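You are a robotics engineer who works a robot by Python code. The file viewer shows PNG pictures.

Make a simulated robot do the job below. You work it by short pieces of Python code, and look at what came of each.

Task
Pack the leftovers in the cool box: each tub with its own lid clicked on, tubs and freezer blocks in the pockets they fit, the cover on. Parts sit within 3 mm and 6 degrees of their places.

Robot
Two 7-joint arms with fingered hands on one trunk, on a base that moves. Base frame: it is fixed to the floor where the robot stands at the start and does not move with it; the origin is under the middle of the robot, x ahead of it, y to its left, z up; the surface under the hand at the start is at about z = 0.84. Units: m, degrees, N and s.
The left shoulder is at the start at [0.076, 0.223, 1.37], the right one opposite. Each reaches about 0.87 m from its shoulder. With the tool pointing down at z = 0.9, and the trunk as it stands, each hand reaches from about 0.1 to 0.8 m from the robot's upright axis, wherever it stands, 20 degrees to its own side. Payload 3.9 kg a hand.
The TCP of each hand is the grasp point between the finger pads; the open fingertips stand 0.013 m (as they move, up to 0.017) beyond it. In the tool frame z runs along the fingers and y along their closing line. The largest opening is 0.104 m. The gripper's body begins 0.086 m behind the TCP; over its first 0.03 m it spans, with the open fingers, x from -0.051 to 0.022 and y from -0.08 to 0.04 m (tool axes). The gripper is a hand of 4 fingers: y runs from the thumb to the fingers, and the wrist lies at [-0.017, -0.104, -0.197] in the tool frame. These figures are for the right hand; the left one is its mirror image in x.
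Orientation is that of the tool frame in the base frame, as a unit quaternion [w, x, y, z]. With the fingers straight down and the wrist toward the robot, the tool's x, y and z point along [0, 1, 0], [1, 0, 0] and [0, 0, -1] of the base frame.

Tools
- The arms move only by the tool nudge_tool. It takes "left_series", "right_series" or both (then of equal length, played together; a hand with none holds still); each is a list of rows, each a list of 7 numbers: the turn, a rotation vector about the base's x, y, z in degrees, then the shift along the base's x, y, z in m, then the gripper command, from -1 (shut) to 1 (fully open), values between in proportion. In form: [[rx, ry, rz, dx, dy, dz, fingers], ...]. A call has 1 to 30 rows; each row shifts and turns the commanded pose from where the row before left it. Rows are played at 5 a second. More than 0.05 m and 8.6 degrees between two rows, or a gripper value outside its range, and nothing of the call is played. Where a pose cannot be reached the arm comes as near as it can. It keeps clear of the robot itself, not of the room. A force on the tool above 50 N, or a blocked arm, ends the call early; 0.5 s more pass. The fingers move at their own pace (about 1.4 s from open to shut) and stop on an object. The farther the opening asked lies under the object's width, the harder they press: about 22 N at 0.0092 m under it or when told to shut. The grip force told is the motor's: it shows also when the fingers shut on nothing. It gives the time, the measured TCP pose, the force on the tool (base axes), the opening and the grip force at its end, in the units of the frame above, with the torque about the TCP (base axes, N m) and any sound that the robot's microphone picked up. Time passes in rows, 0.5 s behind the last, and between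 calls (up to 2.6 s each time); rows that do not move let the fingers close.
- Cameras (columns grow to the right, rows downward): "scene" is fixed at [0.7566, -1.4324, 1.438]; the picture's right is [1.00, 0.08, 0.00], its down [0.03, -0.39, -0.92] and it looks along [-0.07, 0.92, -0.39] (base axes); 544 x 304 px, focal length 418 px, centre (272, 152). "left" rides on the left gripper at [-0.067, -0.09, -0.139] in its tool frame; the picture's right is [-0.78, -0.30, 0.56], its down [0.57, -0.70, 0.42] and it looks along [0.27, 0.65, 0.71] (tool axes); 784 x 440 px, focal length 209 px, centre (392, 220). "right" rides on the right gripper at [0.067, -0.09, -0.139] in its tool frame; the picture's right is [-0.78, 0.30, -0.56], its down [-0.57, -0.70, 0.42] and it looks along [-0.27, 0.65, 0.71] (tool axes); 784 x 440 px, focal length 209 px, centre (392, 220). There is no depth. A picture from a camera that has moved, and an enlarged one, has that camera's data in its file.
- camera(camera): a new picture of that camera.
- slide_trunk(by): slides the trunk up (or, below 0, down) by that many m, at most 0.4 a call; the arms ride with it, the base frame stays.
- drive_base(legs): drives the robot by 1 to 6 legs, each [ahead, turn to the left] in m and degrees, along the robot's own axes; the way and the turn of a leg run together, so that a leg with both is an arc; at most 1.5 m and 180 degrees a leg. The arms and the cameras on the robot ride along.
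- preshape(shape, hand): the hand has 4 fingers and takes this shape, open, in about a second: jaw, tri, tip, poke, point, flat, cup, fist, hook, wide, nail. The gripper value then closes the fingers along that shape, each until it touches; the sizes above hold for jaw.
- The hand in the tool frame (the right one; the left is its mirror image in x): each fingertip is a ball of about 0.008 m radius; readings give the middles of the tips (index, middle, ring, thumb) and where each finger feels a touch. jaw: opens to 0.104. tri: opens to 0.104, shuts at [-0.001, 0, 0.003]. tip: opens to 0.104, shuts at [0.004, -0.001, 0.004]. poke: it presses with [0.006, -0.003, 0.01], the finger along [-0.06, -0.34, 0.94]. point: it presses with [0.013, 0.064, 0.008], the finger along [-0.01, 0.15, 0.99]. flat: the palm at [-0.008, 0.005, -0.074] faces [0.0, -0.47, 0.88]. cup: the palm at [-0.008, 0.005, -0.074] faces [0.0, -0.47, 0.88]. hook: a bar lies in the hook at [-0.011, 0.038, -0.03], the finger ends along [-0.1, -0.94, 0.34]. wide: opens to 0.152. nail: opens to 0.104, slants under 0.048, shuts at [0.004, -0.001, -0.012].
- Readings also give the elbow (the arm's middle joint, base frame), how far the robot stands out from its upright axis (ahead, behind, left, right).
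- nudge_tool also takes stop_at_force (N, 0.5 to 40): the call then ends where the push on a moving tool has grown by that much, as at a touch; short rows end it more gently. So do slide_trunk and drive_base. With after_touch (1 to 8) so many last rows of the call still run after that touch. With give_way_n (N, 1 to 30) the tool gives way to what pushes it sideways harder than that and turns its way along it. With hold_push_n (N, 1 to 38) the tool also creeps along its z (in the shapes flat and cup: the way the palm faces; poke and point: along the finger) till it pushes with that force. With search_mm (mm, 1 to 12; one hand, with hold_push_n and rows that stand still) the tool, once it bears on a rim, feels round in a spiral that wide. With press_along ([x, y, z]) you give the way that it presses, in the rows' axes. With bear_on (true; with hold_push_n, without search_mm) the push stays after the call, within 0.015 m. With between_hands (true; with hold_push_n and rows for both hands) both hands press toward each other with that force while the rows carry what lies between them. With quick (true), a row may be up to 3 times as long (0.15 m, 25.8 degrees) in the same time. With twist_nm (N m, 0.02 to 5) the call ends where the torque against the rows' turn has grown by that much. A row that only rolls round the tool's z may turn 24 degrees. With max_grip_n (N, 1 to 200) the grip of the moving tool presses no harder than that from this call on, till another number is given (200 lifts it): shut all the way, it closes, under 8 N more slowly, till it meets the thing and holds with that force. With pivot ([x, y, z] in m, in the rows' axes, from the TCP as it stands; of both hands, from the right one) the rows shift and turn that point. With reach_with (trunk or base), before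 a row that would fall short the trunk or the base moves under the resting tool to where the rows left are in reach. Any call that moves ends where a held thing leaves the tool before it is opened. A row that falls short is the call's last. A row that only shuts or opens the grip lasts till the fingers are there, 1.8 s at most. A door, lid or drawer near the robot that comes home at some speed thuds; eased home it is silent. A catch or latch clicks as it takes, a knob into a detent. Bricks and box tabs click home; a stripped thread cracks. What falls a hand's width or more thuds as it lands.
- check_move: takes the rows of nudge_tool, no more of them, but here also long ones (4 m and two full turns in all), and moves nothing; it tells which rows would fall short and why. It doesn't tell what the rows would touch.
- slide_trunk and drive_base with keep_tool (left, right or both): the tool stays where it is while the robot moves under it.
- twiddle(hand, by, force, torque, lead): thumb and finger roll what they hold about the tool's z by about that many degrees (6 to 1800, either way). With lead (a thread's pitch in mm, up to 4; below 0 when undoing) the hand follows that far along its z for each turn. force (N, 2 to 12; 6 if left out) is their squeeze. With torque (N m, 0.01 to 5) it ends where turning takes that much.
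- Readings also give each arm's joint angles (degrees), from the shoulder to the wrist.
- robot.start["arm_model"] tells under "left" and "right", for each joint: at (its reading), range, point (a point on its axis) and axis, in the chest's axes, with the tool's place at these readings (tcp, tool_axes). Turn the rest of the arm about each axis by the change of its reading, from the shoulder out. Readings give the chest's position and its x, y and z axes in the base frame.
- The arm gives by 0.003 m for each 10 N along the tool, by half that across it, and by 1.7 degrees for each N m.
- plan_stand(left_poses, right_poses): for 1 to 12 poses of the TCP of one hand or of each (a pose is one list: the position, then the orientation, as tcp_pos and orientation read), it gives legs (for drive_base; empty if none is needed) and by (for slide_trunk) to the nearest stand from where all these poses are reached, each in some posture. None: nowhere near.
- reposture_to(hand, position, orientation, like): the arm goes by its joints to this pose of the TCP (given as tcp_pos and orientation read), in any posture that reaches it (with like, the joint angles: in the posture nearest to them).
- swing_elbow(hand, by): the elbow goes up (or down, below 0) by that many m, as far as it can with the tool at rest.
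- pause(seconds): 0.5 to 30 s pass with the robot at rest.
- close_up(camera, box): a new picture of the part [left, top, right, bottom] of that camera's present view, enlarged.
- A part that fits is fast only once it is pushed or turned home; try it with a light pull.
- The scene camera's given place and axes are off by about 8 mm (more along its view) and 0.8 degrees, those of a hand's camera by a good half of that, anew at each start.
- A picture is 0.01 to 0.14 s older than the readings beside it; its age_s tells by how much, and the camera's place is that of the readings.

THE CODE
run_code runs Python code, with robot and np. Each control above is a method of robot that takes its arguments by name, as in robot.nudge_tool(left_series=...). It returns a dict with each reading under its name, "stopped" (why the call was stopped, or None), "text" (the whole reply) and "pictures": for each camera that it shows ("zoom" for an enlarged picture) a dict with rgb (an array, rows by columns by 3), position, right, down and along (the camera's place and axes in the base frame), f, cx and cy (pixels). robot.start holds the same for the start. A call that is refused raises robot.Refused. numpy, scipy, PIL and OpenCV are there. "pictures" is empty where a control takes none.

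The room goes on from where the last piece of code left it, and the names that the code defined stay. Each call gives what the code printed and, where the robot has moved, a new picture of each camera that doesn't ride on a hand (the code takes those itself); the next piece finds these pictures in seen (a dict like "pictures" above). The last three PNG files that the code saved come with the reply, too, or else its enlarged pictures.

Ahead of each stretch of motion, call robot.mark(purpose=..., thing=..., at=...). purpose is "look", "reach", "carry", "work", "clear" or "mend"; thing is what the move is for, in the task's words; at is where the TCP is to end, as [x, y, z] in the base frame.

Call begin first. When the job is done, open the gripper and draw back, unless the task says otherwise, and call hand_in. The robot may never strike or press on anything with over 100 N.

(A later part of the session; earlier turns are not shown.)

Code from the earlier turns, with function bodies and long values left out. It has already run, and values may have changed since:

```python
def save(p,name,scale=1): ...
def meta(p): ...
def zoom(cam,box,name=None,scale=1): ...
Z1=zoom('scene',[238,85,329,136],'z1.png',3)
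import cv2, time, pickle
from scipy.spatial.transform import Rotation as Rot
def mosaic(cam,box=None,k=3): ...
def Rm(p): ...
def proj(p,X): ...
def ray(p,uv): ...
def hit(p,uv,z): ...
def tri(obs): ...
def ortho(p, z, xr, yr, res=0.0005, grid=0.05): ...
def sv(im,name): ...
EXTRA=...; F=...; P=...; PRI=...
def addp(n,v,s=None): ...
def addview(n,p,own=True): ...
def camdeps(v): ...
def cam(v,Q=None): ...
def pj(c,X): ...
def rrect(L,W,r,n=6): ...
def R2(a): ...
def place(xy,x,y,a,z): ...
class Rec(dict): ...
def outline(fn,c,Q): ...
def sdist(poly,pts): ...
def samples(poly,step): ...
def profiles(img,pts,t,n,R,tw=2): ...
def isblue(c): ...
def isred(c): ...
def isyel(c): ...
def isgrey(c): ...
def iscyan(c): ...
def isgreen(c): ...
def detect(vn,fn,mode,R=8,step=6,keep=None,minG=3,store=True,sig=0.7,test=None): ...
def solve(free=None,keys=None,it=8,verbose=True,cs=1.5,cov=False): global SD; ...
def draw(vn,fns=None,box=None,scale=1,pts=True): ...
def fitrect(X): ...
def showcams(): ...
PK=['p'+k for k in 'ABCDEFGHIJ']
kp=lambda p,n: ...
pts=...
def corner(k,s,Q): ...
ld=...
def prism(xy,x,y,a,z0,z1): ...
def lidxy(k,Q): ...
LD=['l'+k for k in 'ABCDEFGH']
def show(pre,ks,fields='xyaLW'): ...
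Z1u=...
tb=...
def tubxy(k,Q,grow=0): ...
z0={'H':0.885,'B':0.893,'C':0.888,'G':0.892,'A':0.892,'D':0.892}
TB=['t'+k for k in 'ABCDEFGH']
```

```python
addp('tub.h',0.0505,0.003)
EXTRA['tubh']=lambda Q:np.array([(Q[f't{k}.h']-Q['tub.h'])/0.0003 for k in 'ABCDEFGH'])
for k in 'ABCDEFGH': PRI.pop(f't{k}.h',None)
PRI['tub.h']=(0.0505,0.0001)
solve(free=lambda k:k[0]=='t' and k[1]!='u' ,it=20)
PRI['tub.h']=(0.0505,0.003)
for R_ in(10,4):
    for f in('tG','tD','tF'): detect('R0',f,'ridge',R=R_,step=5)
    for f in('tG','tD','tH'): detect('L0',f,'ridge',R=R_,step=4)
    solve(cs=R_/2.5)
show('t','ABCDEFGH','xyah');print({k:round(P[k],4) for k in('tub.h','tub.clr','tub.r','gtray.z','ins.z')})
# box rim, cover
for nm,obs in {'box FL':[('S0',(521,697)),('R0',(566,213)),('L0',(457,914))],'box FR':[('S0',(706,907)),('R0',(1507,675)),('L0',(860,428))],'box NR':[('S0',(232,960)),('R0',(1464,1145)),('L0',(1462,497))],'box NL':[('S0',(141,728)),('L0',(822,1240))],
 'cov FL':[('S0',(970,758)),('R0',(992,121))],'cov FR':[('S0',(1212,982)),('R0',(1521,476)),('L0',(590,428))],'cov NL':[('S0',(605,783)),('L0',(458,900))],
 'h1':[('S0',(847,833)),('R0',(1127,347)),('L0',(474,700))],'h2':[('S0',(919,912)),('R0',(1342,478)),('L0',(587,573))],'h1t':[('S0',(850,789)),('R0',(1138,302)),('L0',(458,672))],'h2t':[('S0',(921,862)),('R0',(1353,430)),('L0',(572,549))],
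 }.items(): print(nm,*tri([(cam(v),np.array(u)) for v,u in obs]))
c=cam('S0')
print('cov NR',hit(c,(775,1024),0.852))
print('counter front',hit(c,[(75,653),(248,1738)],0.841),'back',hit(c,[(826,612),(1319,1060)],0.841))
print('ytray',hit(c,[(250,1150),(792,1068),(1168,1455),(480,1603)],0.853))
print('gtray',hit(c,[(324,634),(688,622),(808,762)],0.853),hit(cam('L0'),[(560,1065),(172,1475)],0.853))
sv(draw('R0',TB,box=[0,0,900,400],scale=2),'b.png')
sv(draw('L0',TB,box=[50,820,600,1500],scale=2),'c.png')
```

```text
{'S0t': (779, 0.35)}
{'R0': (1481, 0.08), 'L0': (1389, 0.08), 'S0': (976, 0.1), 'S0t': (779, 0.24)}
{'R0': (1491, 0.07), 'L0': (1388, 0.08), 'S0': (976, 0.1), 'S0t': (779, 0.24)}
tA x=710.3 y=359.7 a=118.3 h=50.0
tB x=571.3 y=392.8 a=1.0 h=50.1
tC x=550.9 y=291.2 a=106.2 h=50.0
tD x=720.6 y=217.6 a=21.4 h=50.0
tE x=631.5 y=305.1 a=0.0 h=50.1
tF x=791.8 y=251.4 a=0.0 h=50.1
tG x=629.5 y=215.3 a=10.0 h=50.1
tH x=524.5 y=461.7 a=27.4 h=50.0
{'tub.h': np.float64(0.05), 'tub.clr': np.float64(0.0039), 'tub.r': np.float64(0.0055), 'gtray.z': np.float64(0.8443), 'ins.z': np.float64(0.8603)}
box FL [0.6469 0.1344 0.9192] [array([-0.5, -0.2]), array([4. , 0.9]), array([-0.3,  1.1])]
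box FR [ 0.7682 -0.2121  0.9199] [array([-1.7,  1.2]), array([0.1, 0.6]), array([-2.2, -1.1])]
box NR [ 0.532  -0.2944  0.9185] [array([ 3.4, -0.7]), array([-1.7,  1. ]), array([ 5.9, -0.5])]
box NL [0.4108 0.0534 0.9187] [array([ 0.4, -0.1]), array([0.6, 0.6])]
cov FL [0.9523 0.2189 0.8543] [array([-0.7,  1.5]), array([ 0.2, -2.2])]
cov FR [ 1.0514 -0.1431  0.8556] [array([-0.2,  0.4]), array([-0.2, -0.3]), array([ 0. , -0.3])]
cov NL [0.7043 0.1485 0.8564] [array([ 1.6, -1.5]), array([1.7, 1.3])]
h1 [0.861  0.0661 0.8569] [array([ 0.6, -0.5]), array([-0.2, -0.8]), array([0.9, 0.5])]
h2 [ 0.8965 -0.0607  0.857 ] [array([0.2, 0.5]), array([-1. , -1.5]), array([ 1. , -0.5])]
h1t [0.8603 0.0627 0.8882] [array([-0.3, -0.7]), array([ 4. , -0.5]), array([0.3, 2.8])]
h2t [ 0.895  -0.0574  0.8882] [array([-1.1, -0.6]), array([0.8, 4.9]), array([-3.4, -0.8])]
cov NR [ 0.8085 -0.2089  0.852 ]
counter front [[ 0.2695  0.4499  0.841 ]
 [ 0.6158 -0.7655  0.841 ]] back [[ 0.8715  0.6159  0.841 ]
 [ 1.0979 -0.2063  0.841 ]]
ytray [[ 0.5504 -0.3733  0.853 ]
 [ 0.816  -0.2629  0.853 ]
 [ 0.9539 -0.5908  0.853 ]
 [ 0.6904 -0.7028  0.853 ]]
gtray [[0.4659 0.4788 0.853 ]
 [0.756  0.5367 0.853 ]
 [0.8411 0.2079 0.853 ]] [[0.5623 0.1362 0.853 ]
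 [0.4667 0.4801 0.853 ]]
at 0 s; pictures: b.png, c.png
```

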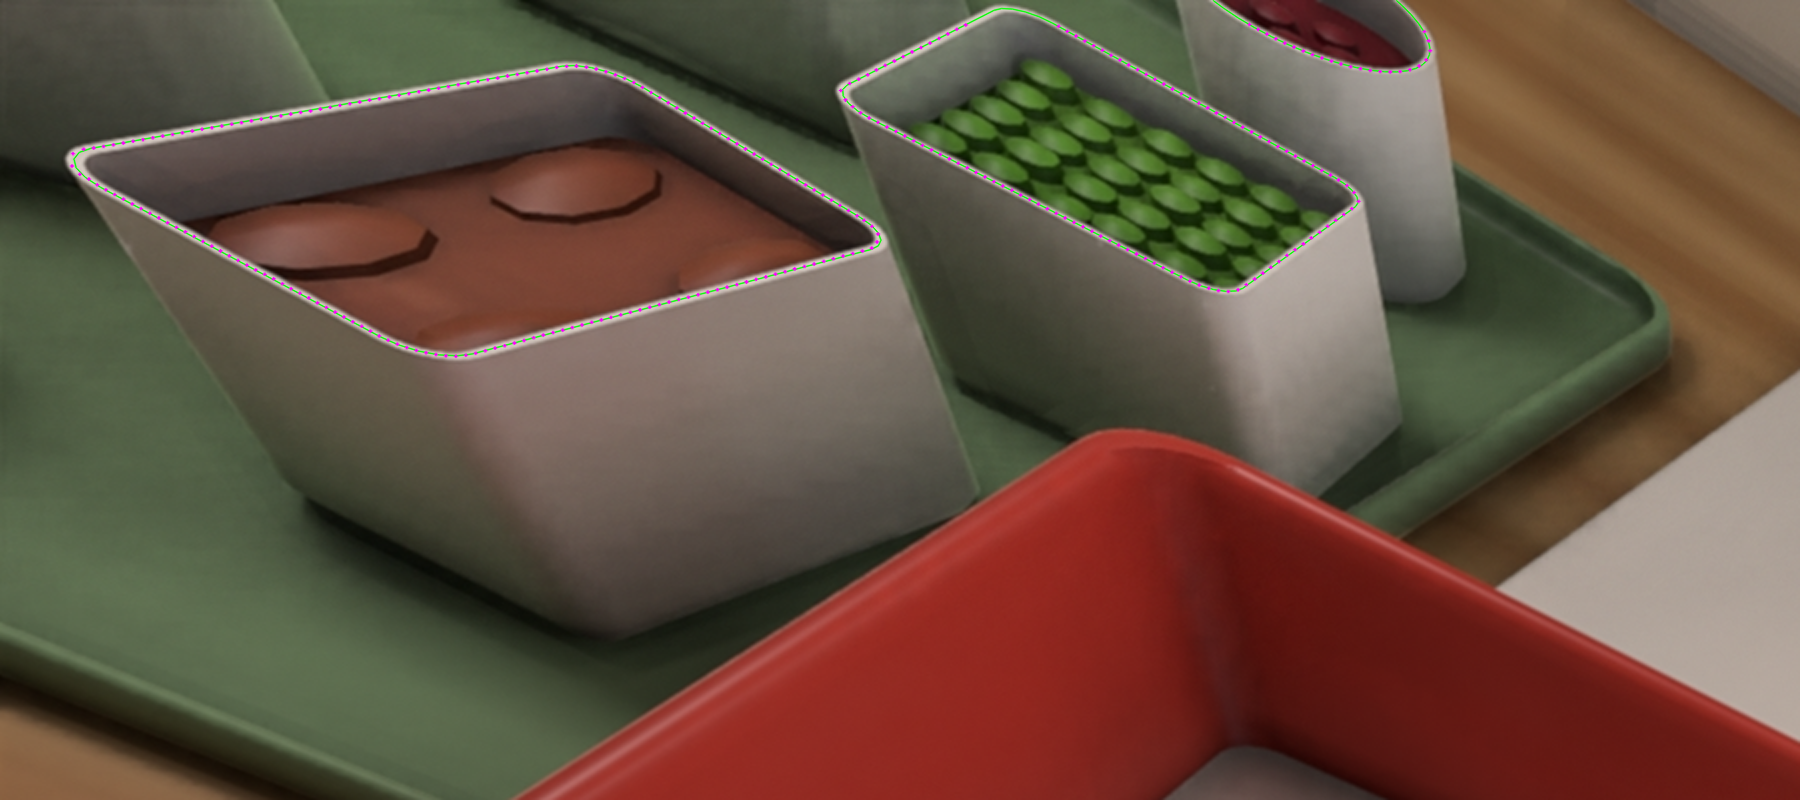

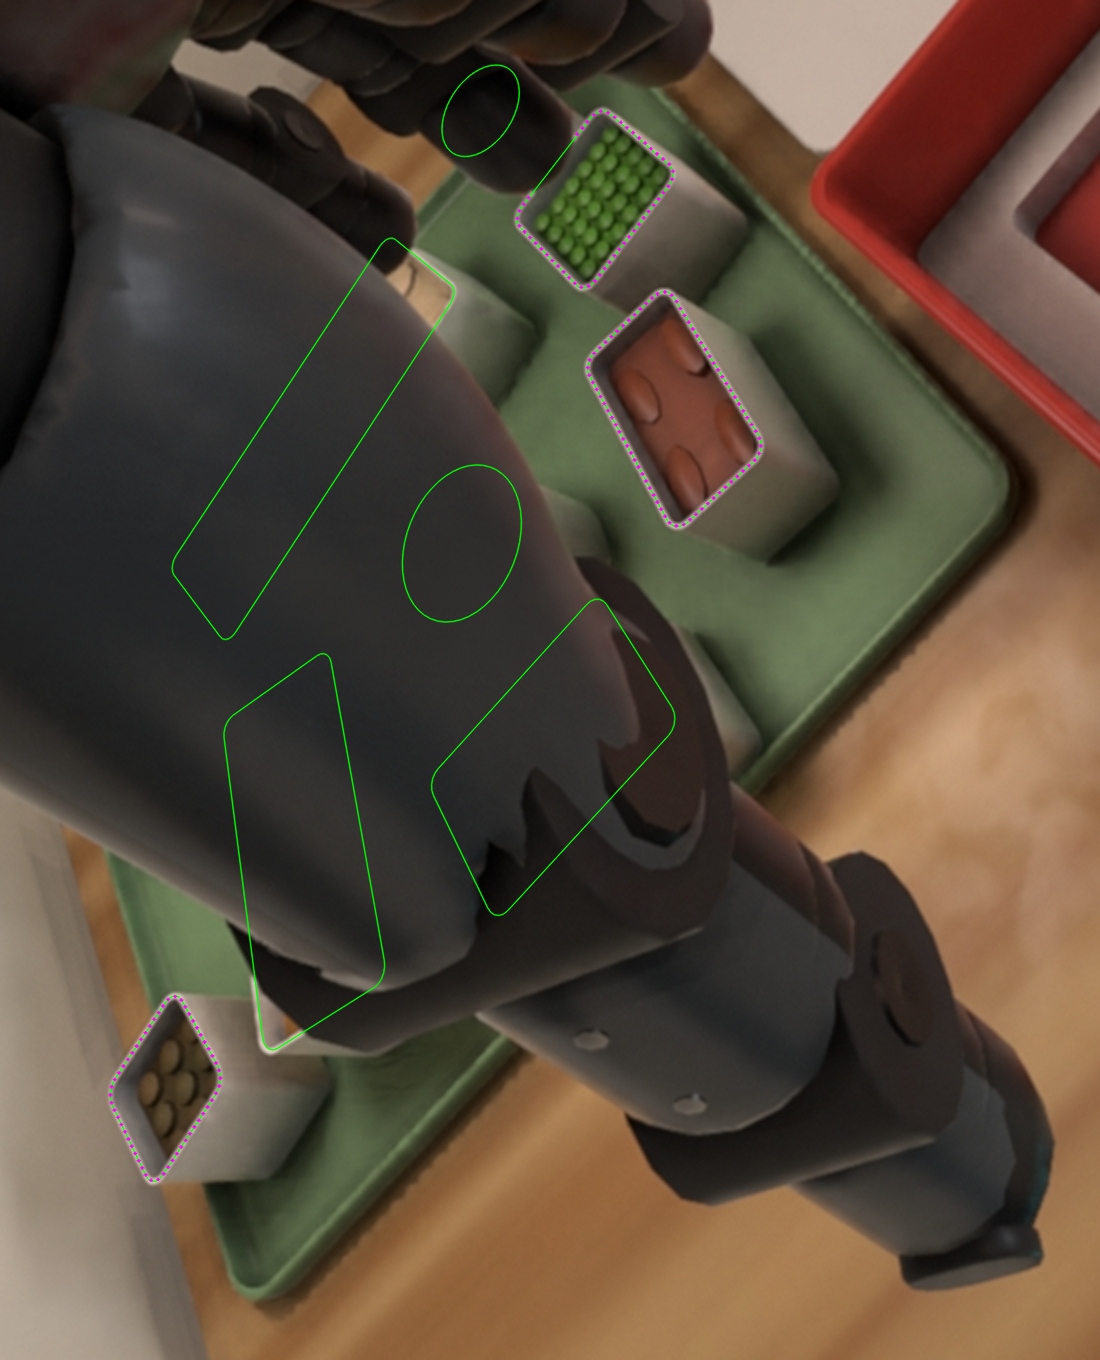

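```python
MS1=mosaic('scene',[0,0,300,304],4); save(MS1,'a.png')
ML1=mosaic('left',[392,150,784,440],3); save(ML1,'b.png')
MR1=mosaic('right',[0,220,784,440],2); save(MR1,'c.png')
```

```text
at 0 s; pictures: a.png, b.png, c.png
```

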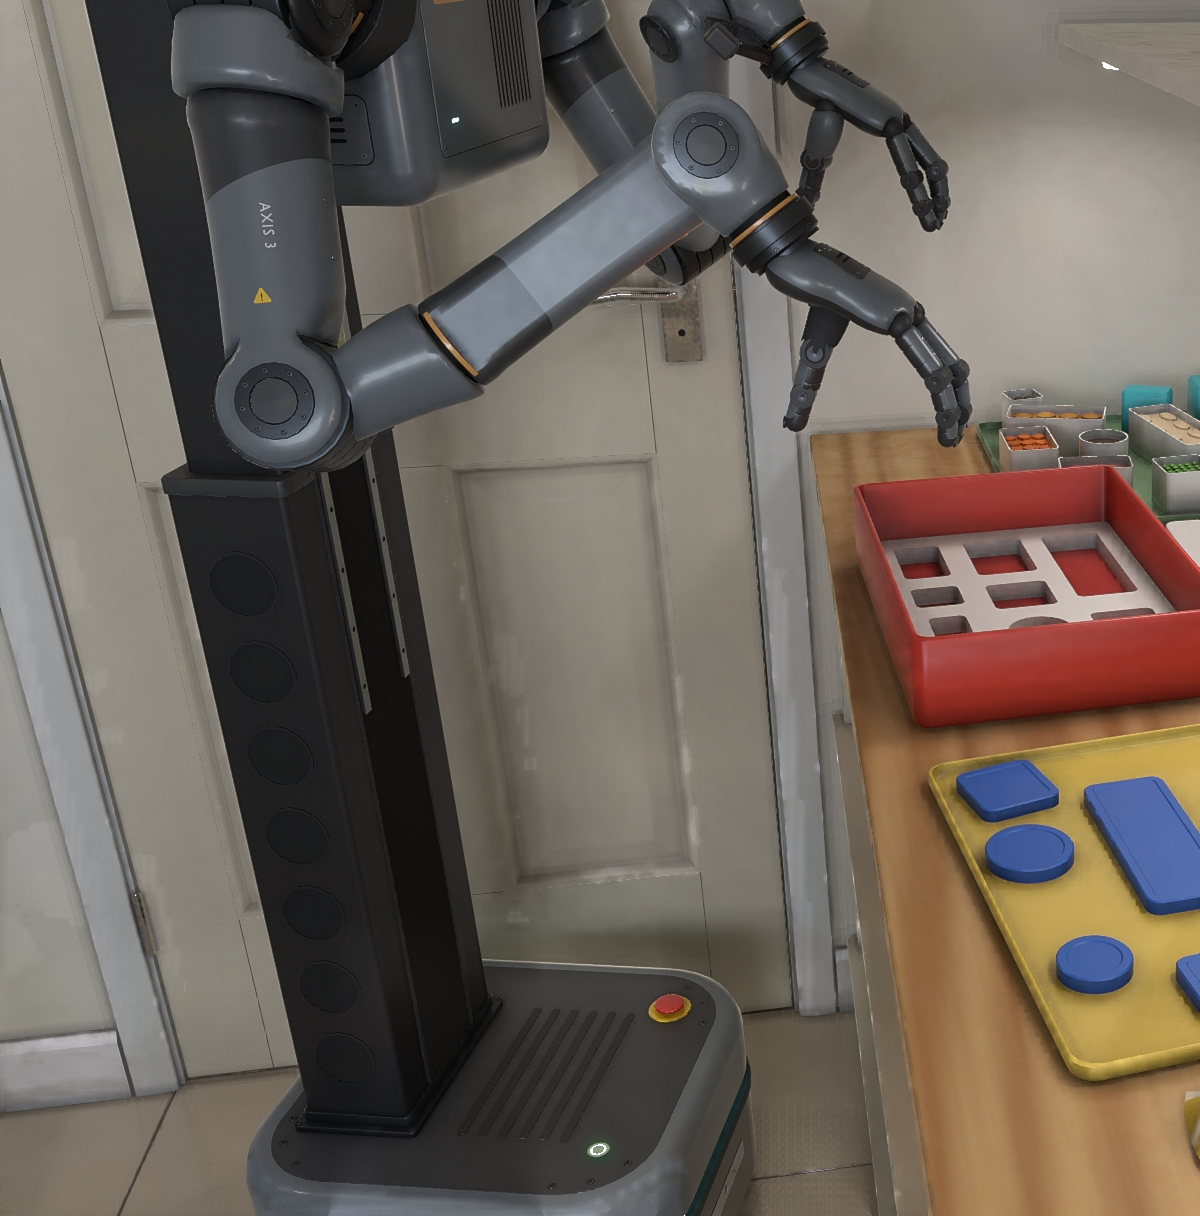

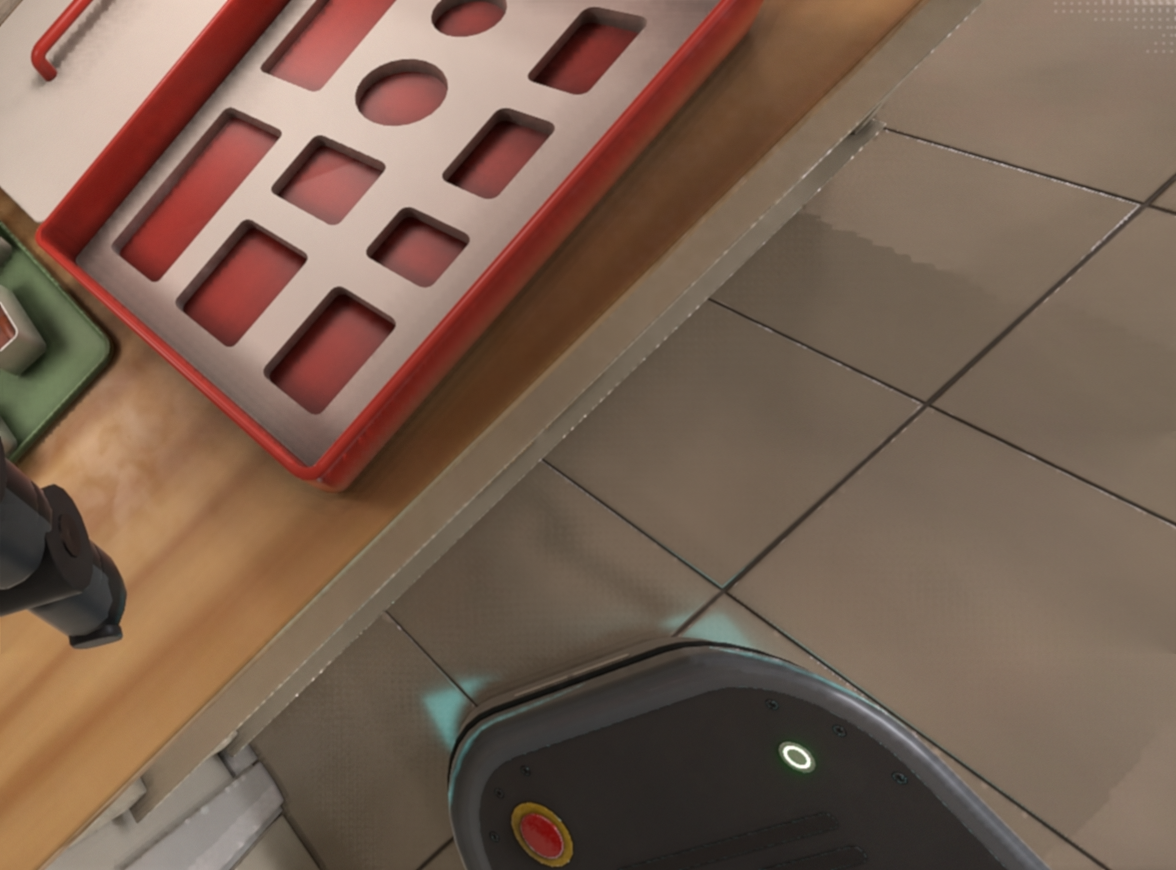

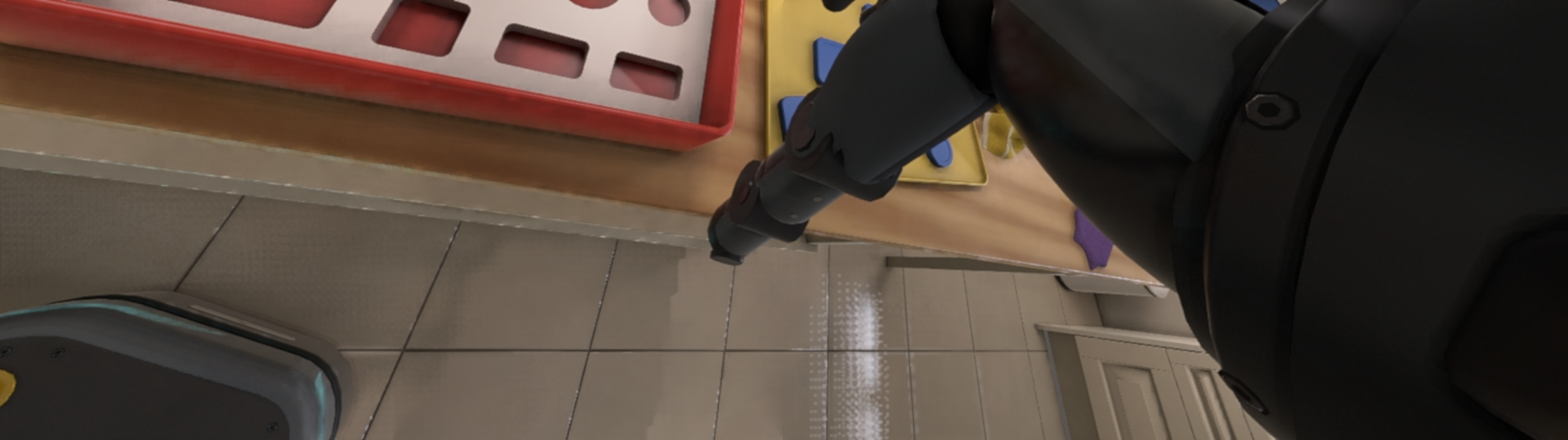

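```python
TH=np.radians(15.7)
def uv_(X): X=np.atleast_2d(X); return np.c_[X[:,:2]@R2(TH),X[:,2:]]
def xy_(u,v): return R2(TH)@[u,v]
cs1,cl1,cr1=cam(MS1),cam(ML1),cam(MR1)
print('estop',tri([(cs1,np.array((670,1005))),(cl1,np.array((541,836)))]),'led',tri([(cs1,np.array((598,1150))),(cl1,np.array((797,757)))]))
print('base outline',hit(cl1,[(452,790),(470,716),(580,672),(690,643),(790,660),(880,708),(1040,865)],0.2))
print('door bottom',uv_(hit(cs1,[(190,1078),(790,1010),(5,1110)],0)))
print('handle',uv_(hit(cs1,[(600,297),(682,295)],1.0)))
print('tiles',uv_(hit(cl1,[(725,590),(927,405),(1141,205),(545,462),(710,300),(387,613)],0)))
# shelf: its far end meets the wall v=.36
def hitv(c,uvp,v):
    d=ray(c,uvp); o=c['position']; n=np.array([-np.sin(TH),np.cos(TH),0]); return o+d*((v-o@n)/(d@n))[...,None]
print('shelf',uv_(hitv(cam('S0'),[(450,38),(452,65),(862,30),(850,250)],0.36)))
# blocks from their tops
c=cam('S0t')
for h in(0.06,0.065,0.07,0.075):
    print(h,np.array(fitrect(hit(c,np.array([(790,199),(978,208),(962,234),(778,225)])*2/3,0.8443+h))),np.array(fitrect(hit(c,np.array([(1072,156),(1155,156),(1190,205),(1098,207)])*2/3,0.8443+h))))
print(hit(c,np.array([(1100,390),(1195,392),(1170,408)])*2/3,0.8443))
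save(zoom('scene',[270,88,315,114]),'a.png',3)
save(zoom('right',[0,0,131,90]),'b.png',2)
```

```text
estop (array([0.1426, 0.1223, 0.2501]), [array([-0.3, -0. ]), array([-0.3, -0.4])]) led (array([ 0.1424, -0.1174,  0.2466]), [array([0.1, 0. ]), array([0.1, 0.1])])
base outline [[ 0.1856  0.1859  0.2   ]
 [ 0.2377  0.1226  0.2   ]
 [ 0.2407 -0.0084  0.2   ]
 [ 0.2326 -0.118   0.2   ]
 [ 0.1966 -0.1798  0.2   ]
 [ 0.1477 -0.2087  0.2   ]
 [ 0.0378 -0.2115  0.2   ]]
door bottom [[-0.4797  0.3887  0.    ]
 [ 0.3011  0.3847  0.    ]
 [-0.6942  0.3665  0.    ]]
handle [[0.1503 0.4389 1.    ]
 [0.2447 0.4317 1.    ]]
tiles [[ 0.1785 -0.2741  0.    ]
 [ 0.1797 -0.6054  0.    ]
 [ 0.1832 -0.9378  0.    ]
 [ 0.387  -0.2706  0.    ]
 [ 0.39   -0.6047  0.    ]
 [ 0.3873  0.0631  0.    ]]
shelf [[0.6874 0.36   1.3014]
 [0.6888 0.36   1.2822]
 [1.0093 0.36   1.3033]
 [1.0097 0.36   1.1379]]
0.06 [ 0.6718  0.4646 -0.091   0.0492  0.0253] [0.737  0.5049 1.751  0.0496 0.0234]
0.065 [ 0.6725  0.4469 -0.091   0.0487  0.025 ] [0.7371 0.4869 1.751  0.0491 0.0232]
0.07 [ 0.6733  0.4292 -0.091   0.0483  0.0248] [0.7373 0.4688 1.751  0.0486 0.023 ]
0.075 [ 0.674   0.4115 -0.091   0.0478  0.0246] [0.7374 0.4507 1.751  0.0482 0.0227]
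[[0.7309 0.511  0.8443]
 [0.7565 0.5113 0.8443]
 [0.75   0.4962 0.8443]]
at 0 s; pictures: a.png, b.png
```

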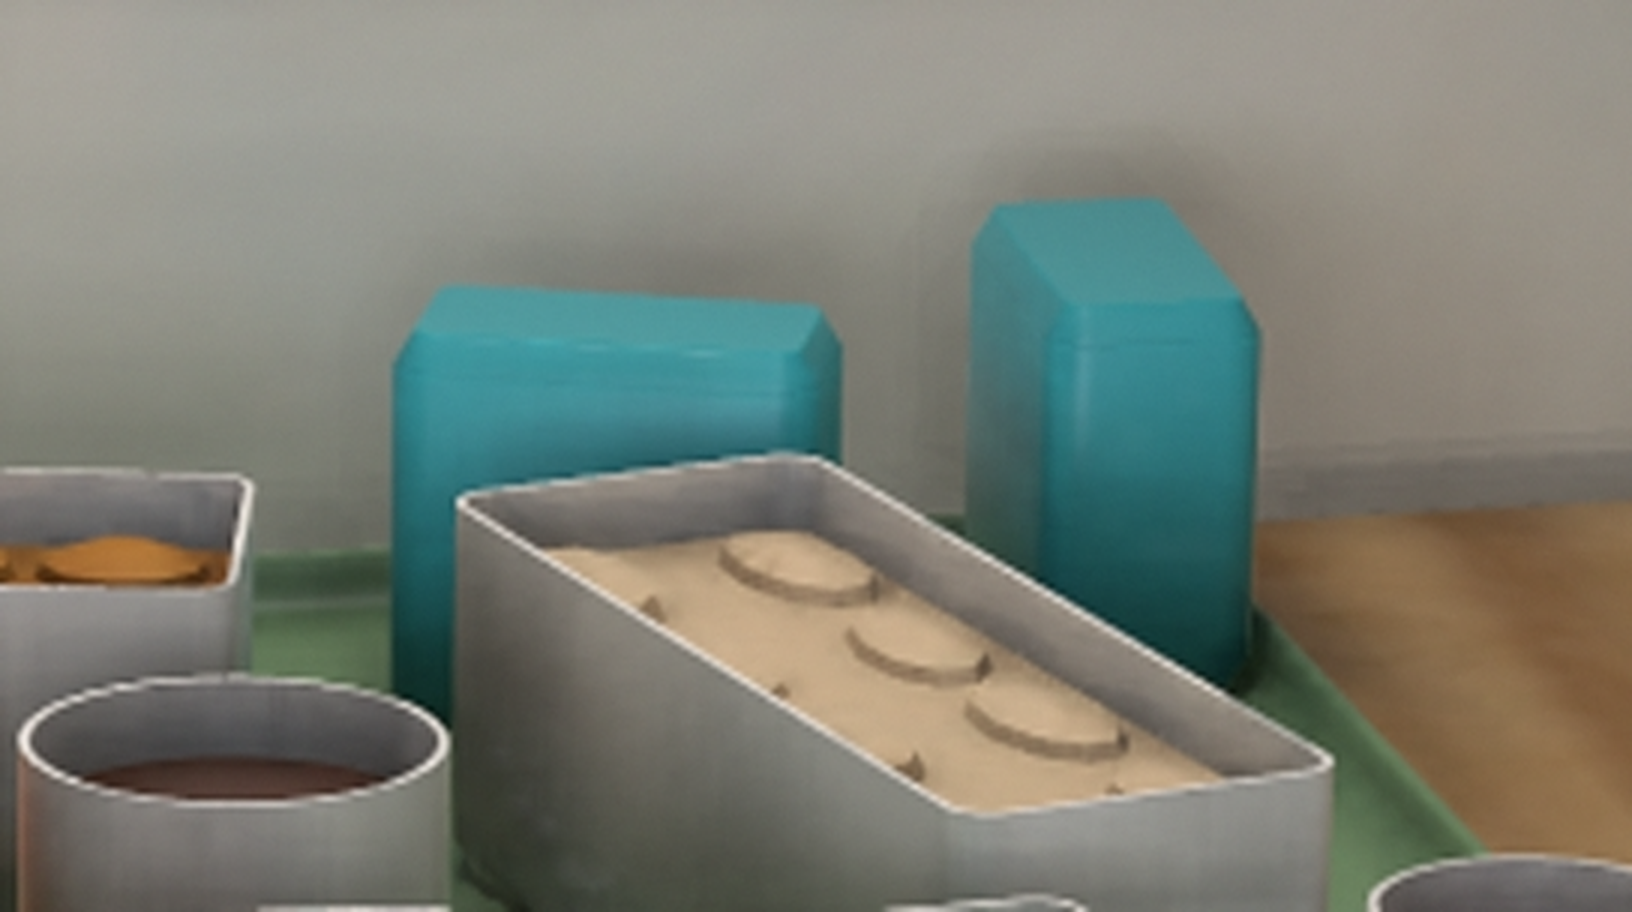

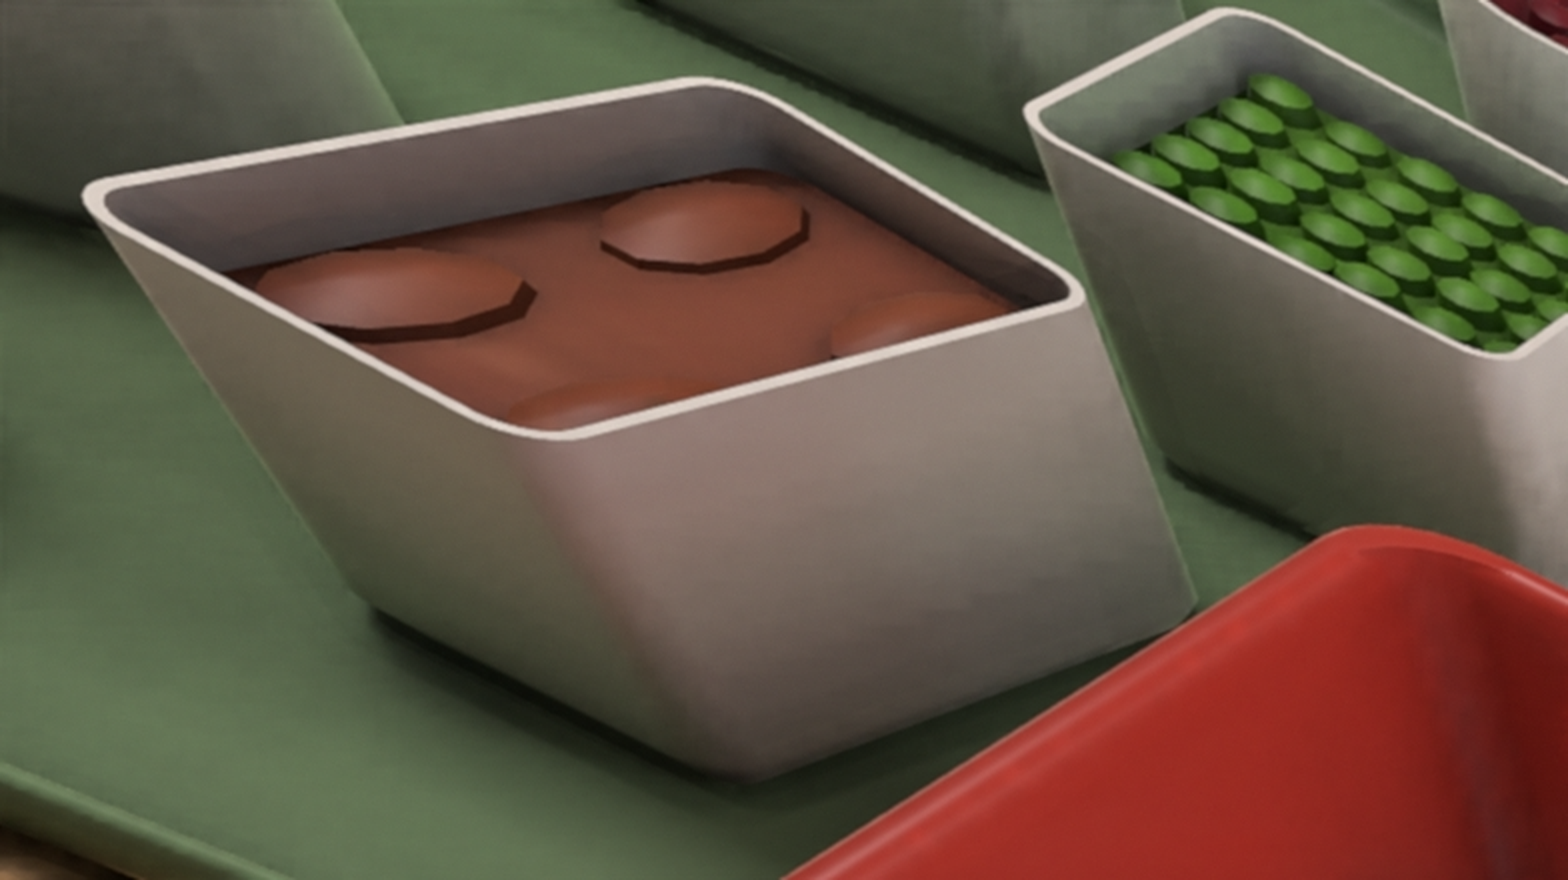

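```python
lib2=r'''
AM=robot.start['arm_model']
def toolR(psi):
    a=np.radians(psi); return np.array([[-np.sin(a),np.cos(a),0],[np.cos(a),np.sin(a),0],[0,0,-1]]).T
def q2R(q): return Rot.from_quat([q[1],q[2],q[3],q[0]]).as_matrix()
def R2q(R): q=Rot.from_matrix(R).as_quat(); return [q[3],q[0],q[1],q[2]]
def fk(h,q):
    m=AM[h]; R=np.eye(3); t=np.zeros(3); pts=[]; axs=[]
    for i in range(7):
        a=np.array(m['axis'][i]); a=a/np.linalg.norm(a); p=np.array(m['point'][i])
        pts.append(R@p+t); axs.append(R@a)
        Ri=cv2.Rodrigues(a*np.radians(q[i]-m['at'][i]))[0]
        t=t+R@(p-Ri@p); R=R@Ri
    return R@np.array(m['tcp'])+t,R@np.array(m['tool_axes']).T,np.array(pts),np.array(axs)
def ik(h,p,Rt,q0,chest,it=80):
    cp,ch=chest; Rc=cv2.Rodrigues(np.array([0,0,np.radians(ch)]))[0]
    p=Rc.T@(np.array(p)-cp); Rt=Rc.T@Rt; rg=np.array(AM[h]['range']); q=np.array(q0,float); mid=rg.mean(1); hw=(rg[:,1]-rg[:,0])/2
    for k in range(it):
        x,R,pts,axs=fk(h,q); e=np.r_[p-x,0.3*Rot.from_matrix(Rt@R.T).as_rotvec()]
        J=np.vstack([np.cross(axs,x-pts).T,0.3*axs.T]); Ji=J.T@np.linalg.inv(J@J.T+1e-4*np.eye(6))
        dq=Ji@e
        if k<it-15: dq=dq+(np.eye(7)-Ji@J)@(-0.15*((q-mid)/hw)**3)
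        dq*=min(1,0.25/np.abs(dq).max()); q=np.clip(q+np.degrees(dq),rg[:,0],rg[:,1])
    return q,np.linalg.norm(e),(pts@Rc.T+cp),np.min(np.minimum(q-rg[:,0],rg[:,1]-q))
'''
exec(lib2)
g=lambda n:np.array([P[n+'.x'],P[n+'.y']])
Lp=[('t'+k,[*g('t'+k),z],ps) for k,ps in zip('ABCDEFGH',(28,91,16,21,19,19,100,27)) for z in(0.885,0.985)]+[('b1',[0.672,0.465,0.89],85),('b2',[0.737,0.505,0.89],10)]+[('p'+k,[*g('p'+k),z],19) for k in 'ABFGJ' for z in(0.885,0.985)]
Rp=[('l'+k,[*g('l'+k),0.857],ps) for k,ps in zip('ABCDEFGH',(21,-64.6,17.7,32,0,0,32.6,24.8))]+[('p'+k,[*g('p'+k),z],19) for k in 'ABCFG' for z in(0.9,0.985)]+[('cov',[0.878,0.003,0.885],15.7),('cov',[0.878,0.003,0.98],15.7),('cov',[0.589,-0.08,0.98],19)]
for (u,v,hd,cz) in [(0.09,-0.2,16,1.37),(0.09,-0.2,16,1.27)]:
    ch=(np.r_[xy_(u,v),cz],hd); print('stand',u,v,hd,cz)
    for h,ps in(('left',Lp),('right',Rp)):
        for n,p,psi in ps:
            q,e,pts,mg=ik(h,p,toolR(psi),AM['right']['at'] if h=='right' else [10,20,-10,110,0,-80,20],ch)
            print(h[0],n,p[2],'err %.3f margin %.0f'%(e,mg),q.round(0),'elbow',uv_(pts[3])[0].round(2))
```

```text
62. -32. -93. 105.] elbow [ 0.3  -0.    1.11]
l tG 0.985 err 0.000 margin 12 [  24.   -6.   -7.   76.  -39. -103.   92.] elbow [ 0.3  -0.02  1.12]
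l tH 0.885 err 0.000 margin 62 [  1.  39.  -3.  81.  32. -46.  12.] elbow [0.19 0.2  1.14]
l tH 0.985 err 0.000 margin 48 [ -2.  46.   2.  96.  36. -58.  16.] elbow [0.18 0.23 1.17]
l b1 0.89 err 0.000 margin 21 [ 49.  28. -52.  23.  25. -56.  92.] elbow [0.4  0.1  1.22]
l b2 0.89 err 0.085 margin 22 [ 50.  36. -52.  24.  91. -32. -27.] elbow [0.42 0.11 1.25]
l pA 0.885 err 0.000 margin 40 [ 14.  17. -51.  91. -11. -66.  63.] elbow [0.25 0.08 1.1 ]
l pA 0.985 err 0.000 margin 33 [ 17.  19. -47. 106.  -5. -82.  58.] elbow [0.27 0.09 1.11]
l pB 0.885 err 0.000 margin 21 [ 35.  -2. -66.  63.  -6. -69.  81.] elbow [ 0.33 -0.03  1.14]
l pB 0.985 err 0.000 margin 26 [ 40.   3. -64.  81.   1. -84.  77.] elbow [ 0.36 -0.01  1.15]
l pF 0.885 err 0.000 margin 15 [ 27.  -8. -70.  66. -14. -75.  84.] elbow [ 0.29 -0.05  1.12]
l pF 0.985 err 0.000 margin 18 [ 33.  -5. -68.  83.  -9. -90.  79.] elbow [ 0.32 -0.04  1.13]
l pG 0.885 err 0.000 margin 31 [-12.  25. -53. 113. -27. -67.  64.] elbow [0.11 0.12 1.1 ]
l pG 0.985 err 0.000 margin 15 [-14.  20. -50. 129. -26. -81.  51.] elbow [0.1  0.1  1.09]
l pJ 0.885 err 0.000 margin 15 [ 12.  -8. -71.  75. -28. -79.  82.] elbow [ 0.23 -0.05  1.1 ]
l pJ 0.985 err 0.000 margin 14 [ 14.  -9. -69.  90. -27. -93.  73.] elbow [ 0.23 -0.05  1.1 ]
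r lA 0.857 err 0.000 margin 50 [-11.  39.  -6.  94.  39. -42.  -2.] elbow [ 0.13 -0.6   1.14]
r lB 0.857 err 0.000 margin 43 [ 18.  20.  17.  53. -22. -61.  73.] elbow [ 0.28 -0.52  1.12]
r lC 0.857 err 0.000 margin 61 [  7.  38.  -6.  72.  45. -42.  -9.] elbow [ 0.22 -0.6   1.15]
r lD 0.857 err 0.000 margin 32 [-27.  42. -12. 112.  33. -37.   0.] elbow [ 0.06 -0.61  1.17]
r lE 0.857 err 0.000 margin 37 [-28.  30.  -2. 107.  12. -43.  26.] elbow [ 0.05 -0.56  1.14]
r lF 0.857 err 0.000 margin 49 [-17.  31.  14.  89.  36. -44.  -3.] elbow [ 0.1  -0.58  1.13]
r lG 0.857 err 0.000 margin 61 [ 11.  38. -22.  79.  43. -42.  -4.] elbow [ 0.25 -0.59  1.15]
r lH 0.857 err 0.050 margin 16 [ 42.  42. -24.  18.  92. -42. -58.] elbow [ 0.34 -0.6   1.22]
r pA 0.9 err 0.000 margin 35 [ 23.  12. -58.  85.  -8. -68.  66.] elbow [ 0.3  -0.45  1.11]
r pA 0.985 err 0.000 margin 34 [ 27.  15. -57.  98.  -2. -81.  63.] elbow [ 0.32 -0.46  1.12]
r pB 0.9 err 0.000 margin 44 [ 10.  29. -43. 100.   0. -60.  50.] elbow [ 0.24 -0.54  1.11]
r pB 0.985 err 0.000 margin 32 [ 13.  33. -40. 112.   7. -73.  48.] elbow [ 0.25 -0.56  1.13]
r pC 0.9 err 0.000 margin 31 [ 13.   8. -62.  91. -19. -74.  67.] elbow [ 0.24 -0.43  1.09]
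r pC 0.985 err 0.000 margin 28 [ 16.   7. -60. 104. -16. -87.  62.] elbow [ 0.26 -0.43  1.09]
r pF 0.9 err 0.000 margin 31 [ -6.  35. -39. 113.  -3. -58.  48.] elbow [ 0.16 -0.58  1.12]
r pF 0.985 err 0.000 margin 17 [ -4.  38. -34. 127.   3. -71.  45.] elbow [ 0.17 -0.59  1.13]
r pG 0.9 err 0.000 margin 31 [ -0.   8. -65.  99. -30. -75.  66.] elbow [ 0.17 -0.43  1.08]
r pG 0.985 err 0.000 margin 27 [ -0.   4. -64. 111. -30. -87.  57.] elbow [ 0.17 -0.42  1.08]
r cov 0.885 err 0.026 margin 15 [  71.    2. -132.   25.   88.  -23.   69.] elbow [ 0.41 -0.33  1.23]
r cov 0.98 err 0.000 margin 33 [ 59.  10. -55.  42.  26. -51.  51.] elbow [ 0.43 -0.4   1.23]
r cov 0.98 err 0.000 margin 27 [  5.  20. -50. 117. -12. -81.  52.] elbow [ 0.21 -0.5   1.09]
stand 0.09 -0.2 16 1.27
l tA 0.885 err 0.000 margin 55 [ 29.  34. -21.  74.  22. -60.  32.] elbow [0.33 0.16 1.07]
l tA 0.985 err 0.000 margin 44 [ 33.  42. -20.  85.  29. -71.  34.] elbow [0.34 0.19 1.11]
l tB 0.885 err 0.000 margin 26 [ 18.   8.   6.  83. -28. -89.  70.] elbow [0.28 0.06 1.01]
l tB 0.985 err 0.000 margin 17 [ 27.   2.  16.  90. -37. -98.  56.] elbow [0.32 0.03 1.03]
l tC 0.885 err 0.000 margin 29 [ -5.  46. -15. 115.  25. -61.  31.] elbow [0.16 0.23 1.06]
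l tC 0.985 err 0.000 margin 18 [ -1.  60. -10. 126.  37. -69.  37.] elbow [0.18 0.27 1.12]
l tD 0.885 err 0.000 margin 50 [ 28.  32. -34.  87.  17. -65.  44.] elbow [0.32 0.15 1.06]
l tD 0.985 err 0.000 margin 39 [ 34.  39. -33.  97.  26. -76.  46.] elbow [0.34 0.18 1.1 ]
l tE 0.885 err 0.000 margin 44 [ 12.  42. -21. 100.  25. -62.  33.] elbow [0.24 0.21 1.06]
l tE 0.985 err 0.000 margin 34 [ 17.  54. -20. 110.  36. -71.  38.] elbow [0.26 0.25 1.11]
l tF 0.885 err 0.000 margin 49 [ 42.  26. -34.  62.  24. -56.  34.] elbow [0.38 0.11 1.09]
l tF 0.985 err 0.000 margin 47 [ 46.  33. -32.  74.  30. -68.  35.] elbow [0.39 0.14 1.12]
l tG 0.885 err 0.000 margin 12 [  24.   -6.   -7.   76.  -39. -103.   92.] elbow [ 0.3  -0.02  1.02]
l tG 0.985 err 0.000 margin 4 [  31.  -12.    0.   84.  -49. -111.   79.] elbow [ 0.33 -0.05  1.04]
l tH 0.885 err 0.000 margin 48 [ -2.  46.   2.  96.  36. -58.  16.] elbow [0.18 0.23 1.07]
l tH 0.985 err 0.000 margin 39 [ -2.  59.   5. 105.  46. -66.  23.] elbow [0.18 0.27 1.12]
l b1 0.89 err 0.000 margin 41 [ 41.  18.   4.  46. -19. -74.  70.] elbow [0.38 0.09 1.09]
l b2 0.89 err 0.032 margin 22 [ 59.  42. -54.  24.  91. -41. -24.] elbow [0.44 0.12 1.2 ]
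l pA 0.885 err 0.000 margin 33 [ 17.  19. -47. 106.  -5. -82.  58.] elbow [0.27 0.09 1.01]
l pA 0.985 err 0.000 margin 19 [ 25.  21. -44. 116.   2. -96.  57.] elbow [0.31 0.09 1.03]
l pB 0.885 err 0.000 margin 26 [ 40.   3. -64.  81.   1. -84.  77.] elbow [ 0.36 -0.01  1.05]
l pB 0.985 err 0.000 margin 19 [ 52.   8. -63.  92.  13. -96.  79.] elbow [0.4 0.  1.1]
l pF 0.885 err 0.000 margin 18 [ 33.  -5. -68.  83.  -9. -90.  79.] elbow [ 0.32 -0.04  1.03]
l pF 0.985 err 0.000 margin 11 [  45.   -2.  -66.   94.    3. -104.   81.] elbow [ 0.37 -0.04  1.07]
l pG 0.885 err 0.000 margin 15 [-14.  20. -50. 129. -26. -81.  51.] elbow [0.1  0.1  0.99]
l pG 0.985 err 0.000 margin 6 [-11.   6. -48. 138. -30. -97.  35.] elbow [0.12 0.03 0.98]
l pJ 0.885 err 0.000 margin 14 [ 14.  -9. -69.  90. -27. -93.  73.] elbow [ 0.23 -0.05  1.  ]
l pJ 0.985 err 0.000 margin 8 [  21.  -14.  -66.   99.  -24. -107.   67.] elbow [ 0.26 -0.08  1.02]
r lA 0.857 err 0.000 margin 35 [-15.  44.   3. 109.  42. -54.   3.] elbow [ 0.12 -0.62  1.06]
r lB 0.857 err 0.000 margin 39 [ 17.  19.  22.  72. -21. -76.  62.] elbow [ 0.28 -0.52  1.02]
r lC 0.857 err 0.000 margin 55 [  2.  46.  -2.  89.  47. -53.  -0.] elbow [ 0.2  -0.63  1.07]
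r lD 0.857 err 0.000 margin 15 [-32.  40.   1. 129.  38. -54.  -2.] elbow [ 0.04 -0.6   1.07]
r lE 0.857 err 0.000 margin 21 [-30.  29.   7. 123.  19. -59.  21.] elbow [ 0.04 -0.56  1.04]
r lF 0.857 err 0.000 margin 39 [-19.  33.  22. 105.  37. -59.   0.] elbow [ 0.09 -0.59  1.04]
r lG 0.857 err 0.000 margin 48 [ 10.  47. -19.  96.  45. -53.   4.] elbow [ 0.24 -0.62  1.07]
r lH 0.857 err 0.000 margin 30 [ 39.  45.   1.  32.  63. -55. -46.] elbow [ 0.36 -0.6   1.14]
r pA 0.9 err 0.000 margin 32 [ 28.  15. -56. 100.  -1. -83.  63.] elbow [ 0.32 -0.46  1.03]
r pA 0.985 err 0.000 margin 21 [ 38.  19. -55. 109.  10. -94.  65.] elbow [ 0.37 -0.47  1.06]
r pB 0.9 err 0.000 margin 30 [ 14.  34. -39. 114.   8. -75.  48.] elbow [ 0.26 -0.56  1.03]
r pB 0.985 err 0.000 margin 21 [ 22.  40. -38. 123.  18. -85.  52.] elbow [ 0.29 -0.59  1.07]
r pC 0.9 err 0.000 margin 26 [ 17.   7. -60. 105. -15. -89.  61.] elbow [ 0.26 -0.43  1.  ]
r pC 0.985 err 0.000 margin 13 [  24.    5.  -57.  113.  -10. -102.   59.] elbow [ 0.3  -0.41  1.01]
r pF 0.9 err 0.000 margin 15 [ -3.  38. -33. 129.   4. -74.  45.] elbow [ 0.17 -0.59  1.03]
r pF 0.985 err 0.000 margin 6 [  4.  42. -29. 138.  14. -87.  47.] elbow [ 0.21 -0.61  1.05]
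r pG 0.9 err 0.000 margin 26 [  0.   3. -63. 112. -30. -89.  55.] elbow [ 0.17 -0.41  0.98]
r pG 0.985 err 0.000 margin 13 [   3.   -5.  -62.  119.  -32. -102.   46.] elbow [ 0.19 -0.37  0.99]
r cov 0.885 err 0.000 margin 33 [ 59.  10. -54.  43.  26. -52.  51.] elbow [ 0.43 -0.4   1.13]
r cov 0.98 err 0.000 margin 40 [ 61.  17. -50.  58.  29. -66.  50.] elbow [ 0.44 -0.43  1.16]
r cov 0.98 err 0.000 margin 17 [ 12.  16. -46. 127.  -8. -98.  47.] elbow [ 0.24 -0.48  1.  ]
at 0 s; pictures: none, as the robot has not moved
```

```python
addp('box.x',0.5895);addp('box.y',-0.0797);addp('box.L',0.366);addp('box.W',0.248);addp('box.r',0.008,0.004);addp('box.zt',0.9195,0.003);addp('box.t',0.005,0.002);addp('tab.z',0.840,0.003)
F['ins']=lambda Q:(place(rrect(Q['box.L'],Q['box.W'],Q['box.r']),Q['box.x'],Q['box.y'],Q['box.a'],Q['ins.z']),False)
F['rimi']=lambda Q:(place(rrect(Q['box.L'],Q['box.W'],Q['box.r']),Q['box.x'],Q['box.y'],Q['box.a'],Q['box.zt']),False)
F['boxs']=lambda Q:prism(rrect(Q['box.L']+2*Q['box.t'],Q['box.W']+2*Q['box.t'],Q['box.r']+Q['box.t']),Q['box.x'],Q['box.y'],Q['box.a'],Q['tab.z'],Q['box.zt'])
def inside(vn,fn,m=4): 
    return lambda p,n: sdist(outline(fn,cam(vn),P),p)<-m
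for R_ in(14,6,3):
    for v in('S0','L0','R0'):
        detect(v,'ins','greyin',R=R_,step=12,keep=inside(v,'rimi',12),test=lambda i,o:isred(o))
        detect(v,'rimi','greyin',R=R_,step=12,keep=inside(v,'ins',12),test=lambda i,o:isred(o),sig=1.2)
        detect(v,'boxs','red',R=R_,step=14,sig=2,test=lambda i,o:isgrey(o)|isgreen(o)|isyel(o))
    solve(free=lambda k:k.startswith('box.') and k!='box.a',cs=R_/2)
print({k:round(P[k],4) for k in P if k.startswith('box.')})
def boxf(X): return (np.asarray(X)[...,:2]-g('box'))@R2(P['box.a']-np.pi/2)
for k in 'ABCDEFGHIJ':
    c=boxf(g('p'+k))*1000; W=P.get(f'p{k}.W',P[f'p{k}.L'])*500; L=P[f'p{k}.L']*500
    print(k,'depth %.1f..%.1f  side %.1f..%.1f'%(c[0]-W,c[0]+W,c[1]-L,c[1]+L))
sv(draw('R0',['ins','rimi','boxs'],box=[0,150,1600,1250],scale=1.2),'a.png')
Lp2=[p for p in Lp if not p[0].startswith('b')]+[('b1',[0.672,0.465,z],85) for z in(.89,.97)]+[('b2',[0.737,0.505,z],10) for z in(.89,.97)]+[('p'+k,[*g('p'+k),z],109) for k in 'GHIJ' for z in(0.885,0.985)]
for (u,v,hd,cz) in [(0.08,-0.17,0,1.33),(0.08,-0.12,0,1.33),(0.08,-0.17,-10,1.33),(0.08,-0.17,16,1.30)]:
    ch=(np.r_[xy_(u,v),cz],hd); out=[]
    for n,p,psi in Lp2:
        q,e,pts,mg=ik('left',p,toolR(psi),[10,20,-10,110,0,-80,20],ch)
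        if e>0.001 or mg<14: out.append('%s/%.2f/%d e%.3f m%.0f'%(n,p[2],psi,e,mg))
    print(u,v,hd,cz,out)
for (u,v,hd,cz) in [(0.08,-0.17,30,1.30),(0.08,-0.12,35,1.3),(0.08,-0.17,16,1.27)]:
    ch=(np.r_[xy_(u,v),cz],hd); out=[]
    for n,p,psi in Rp+[('p'+k,[*g('p'+k),z],-71) for k in 'GH' for z in(0.9,0.96)]:
        q,e,pts,mg=ik('right',p,toolR(psi),AM['right']['at'],ch)
        if e>0.001 or mg<14: out.append('%s/%.2f/%d e%.3f m%.0f'%(n,p[2],psi,e,mg))
    print('R',u,v,hd,cz,out)
```

```text
{'S0': (119, 0.37), 'L0': (256, 0.22), 'R0': (325, 0.19)}
{'S0': (122, 0.32), 'L0': (233, 0.17), 'R0': (330, 0.13)}
{'S0': (115, 0.29), 'L0': (233, 0.16), 'R0': (326, 0.11)}
{'box.a': np.float64(1.9024), 'box.x': np.float64(0.5899), 'box.y': np.float64(-0.0788), 'box.L': np.float64(0.3622), 'box.W': np.float64(0.246), 'box.r': np.float64(0.0066), 'box.zt': np.float64(0.9176), 'box.t': np.float64(0.0058)}
A depth 47.9..104.0  side -1.1..152.7
B depth 47.9..103.9  side -152.4..-38.9
C depth -28.7..27.4  side 70.4..155.8
D depth -28.7..27.3  side -10.7..45.4
E depth -28.6..27.1  side -90.2..-34.5
F depth -22.1..20.6  side -156.3..-113.6
G depth -95.8..-52.8  side 77.0..155.3
H depth -95.8..-52.8  side 8.9..52.0
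I depth -90.8..-57.8  side -76.8..-15.6
J depth -90.8..-57.9  side -159.5..-98.3
0.08 -0.17 0 1.33 ['tG/0.98/100 e0.000 m9', 'pG/0.98/19 e0.000 m6', 'pJ/0.98/19 e0.000 m14', 'b2/0.89/10 e0.009 m25', 'pG/0.89/109 e0.000 m1', 'pG/0.98/109 e0.051 m0', 'pH/0.89/109 e0.021 m0', 'pH/0.98/109 e0.097 m0', 'pI/0.89/109 e0.048 m0', 'pI/0.98/109 e0.133 m0', 'pJ/0.89/109 e0.037 m0', 'pJ/0.98/109 e0.145 m0']
0.08 -0.12 0 1.33 ['tG/0.98/100 e0.000 m6', 'pG/0.98/19 e0.000 m12', 'pJ/0.98/19 e0.000 m12', 'pG/0.89/109 e0.004 m0', 'pG/0.98/109 e0.078 m0', 'pH/0.89/109 e0.041 m0', 'pH/0.98/109 e0.122 m0', 'pI/0.89/109 e0.052 m0', 'pI/0.98/109 e0.149 m0', 'pJ/0.89/109 e0.062 m0', 'pJ/0.98/109 e0.093 m0']
0.08 -0.17 -10 1.33 ['tC/0.98/16 e0.000 m13', 'tG/0.98/100 e0.000 m12', 'pG/0.98/19 e0.000 m0', 'pJ/0.98/19 e0.000 m14', 'pG/0.89/109 e0.000 m1', 'pG/0.98/109 e0.051 m0', 'pH/0.89/109 e0.017 m0', 'pH/0.98/109 e0.097 m0', 'pI/0.89/109 e0.047 m0', 'pI/0.98/109 e0.134 m0', 'pJ/0.89/109 e0.056 m0', 'pJ/0.98/109 e0.159 m0']
0.08 -0.17 16 1.3 ['tG/0.89/100 e0.000 m13', 'tG/0.98/100 e0.000 m5', 'pG/0.98/19 e0.000 m13', 'pJ/0.89/19 e0.000 m12', 'pJ/0.98/19 e0.000 m10', 'b2/0.89/10 e0.041 m22', 'b2/0.97/10 e0.010 m26', 'pG/0.89/109 e0.007 m0', 'pG/0.98/109 e0.077 m0', 'pH/0.89/109 e0.050 m0', 'pH/0.98/109 e0.125 m0', 'pI/0.89/109 e0.069 m0', 'pI/0.98/109 e0.160 m0', 'pJ/0.89/109 e0.100 m0', 'pJ/0.98/109 e0.074 m0']
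R 0.08 -0.17 30 1.3 ['lH/0.86/24 e0.023 m30', 'pF/0.90/19 e0.000 m13', 'pF/0.98/19 e0.000 m2', 'cov/0.98/19 e0.000 m8', 'pG/0.90/-71 e0.038 m0', 'pG/0.96/-71 e0.082 m0', 'pH/0.90/-71 e0.000 m0', 'pH/0.96/-71 e0.036 m0']
R 0.08 -0.12 35 1.3 ['lH/0.86/24 e0.065 m8', 'pB/0.98/19 e0.000 m12', 'pC/0.98/19 e0.000 m11', 'pF/0.90/19 e0.000 m12', 'pF/0.98/19 e0.000 m1', 'pG/0.90/19 e0.000 m14', 'pG/0.98/19 e0.000 m4', 'cov/0.98/19 e0.000 m1', 'pG/0.90/-71 e0.010 m0', 'pG/0.96/-71 e0.054 m0', 'pH/0.90/-71 e0.000 m2', 'pH/0.96/-71 e0.007 m0']
R 0.08 -0.17 16 1.27 ['lH/0.86/24 e0.023 m31', 'pC/0.98/19 e0.000 m14', 'pF/0.98/19 e0.000 m6', 'pG/0.98/19 e0.000 m14', 'pG/0.90/-71 e0.066 m0', 'pG/0.96/-71 e0.111 m0', 'pH/0.90/-71 e0.020 m0', 'pH/0.96/-71 e0.063 m0']
at 0 s; pictures: a.png
```

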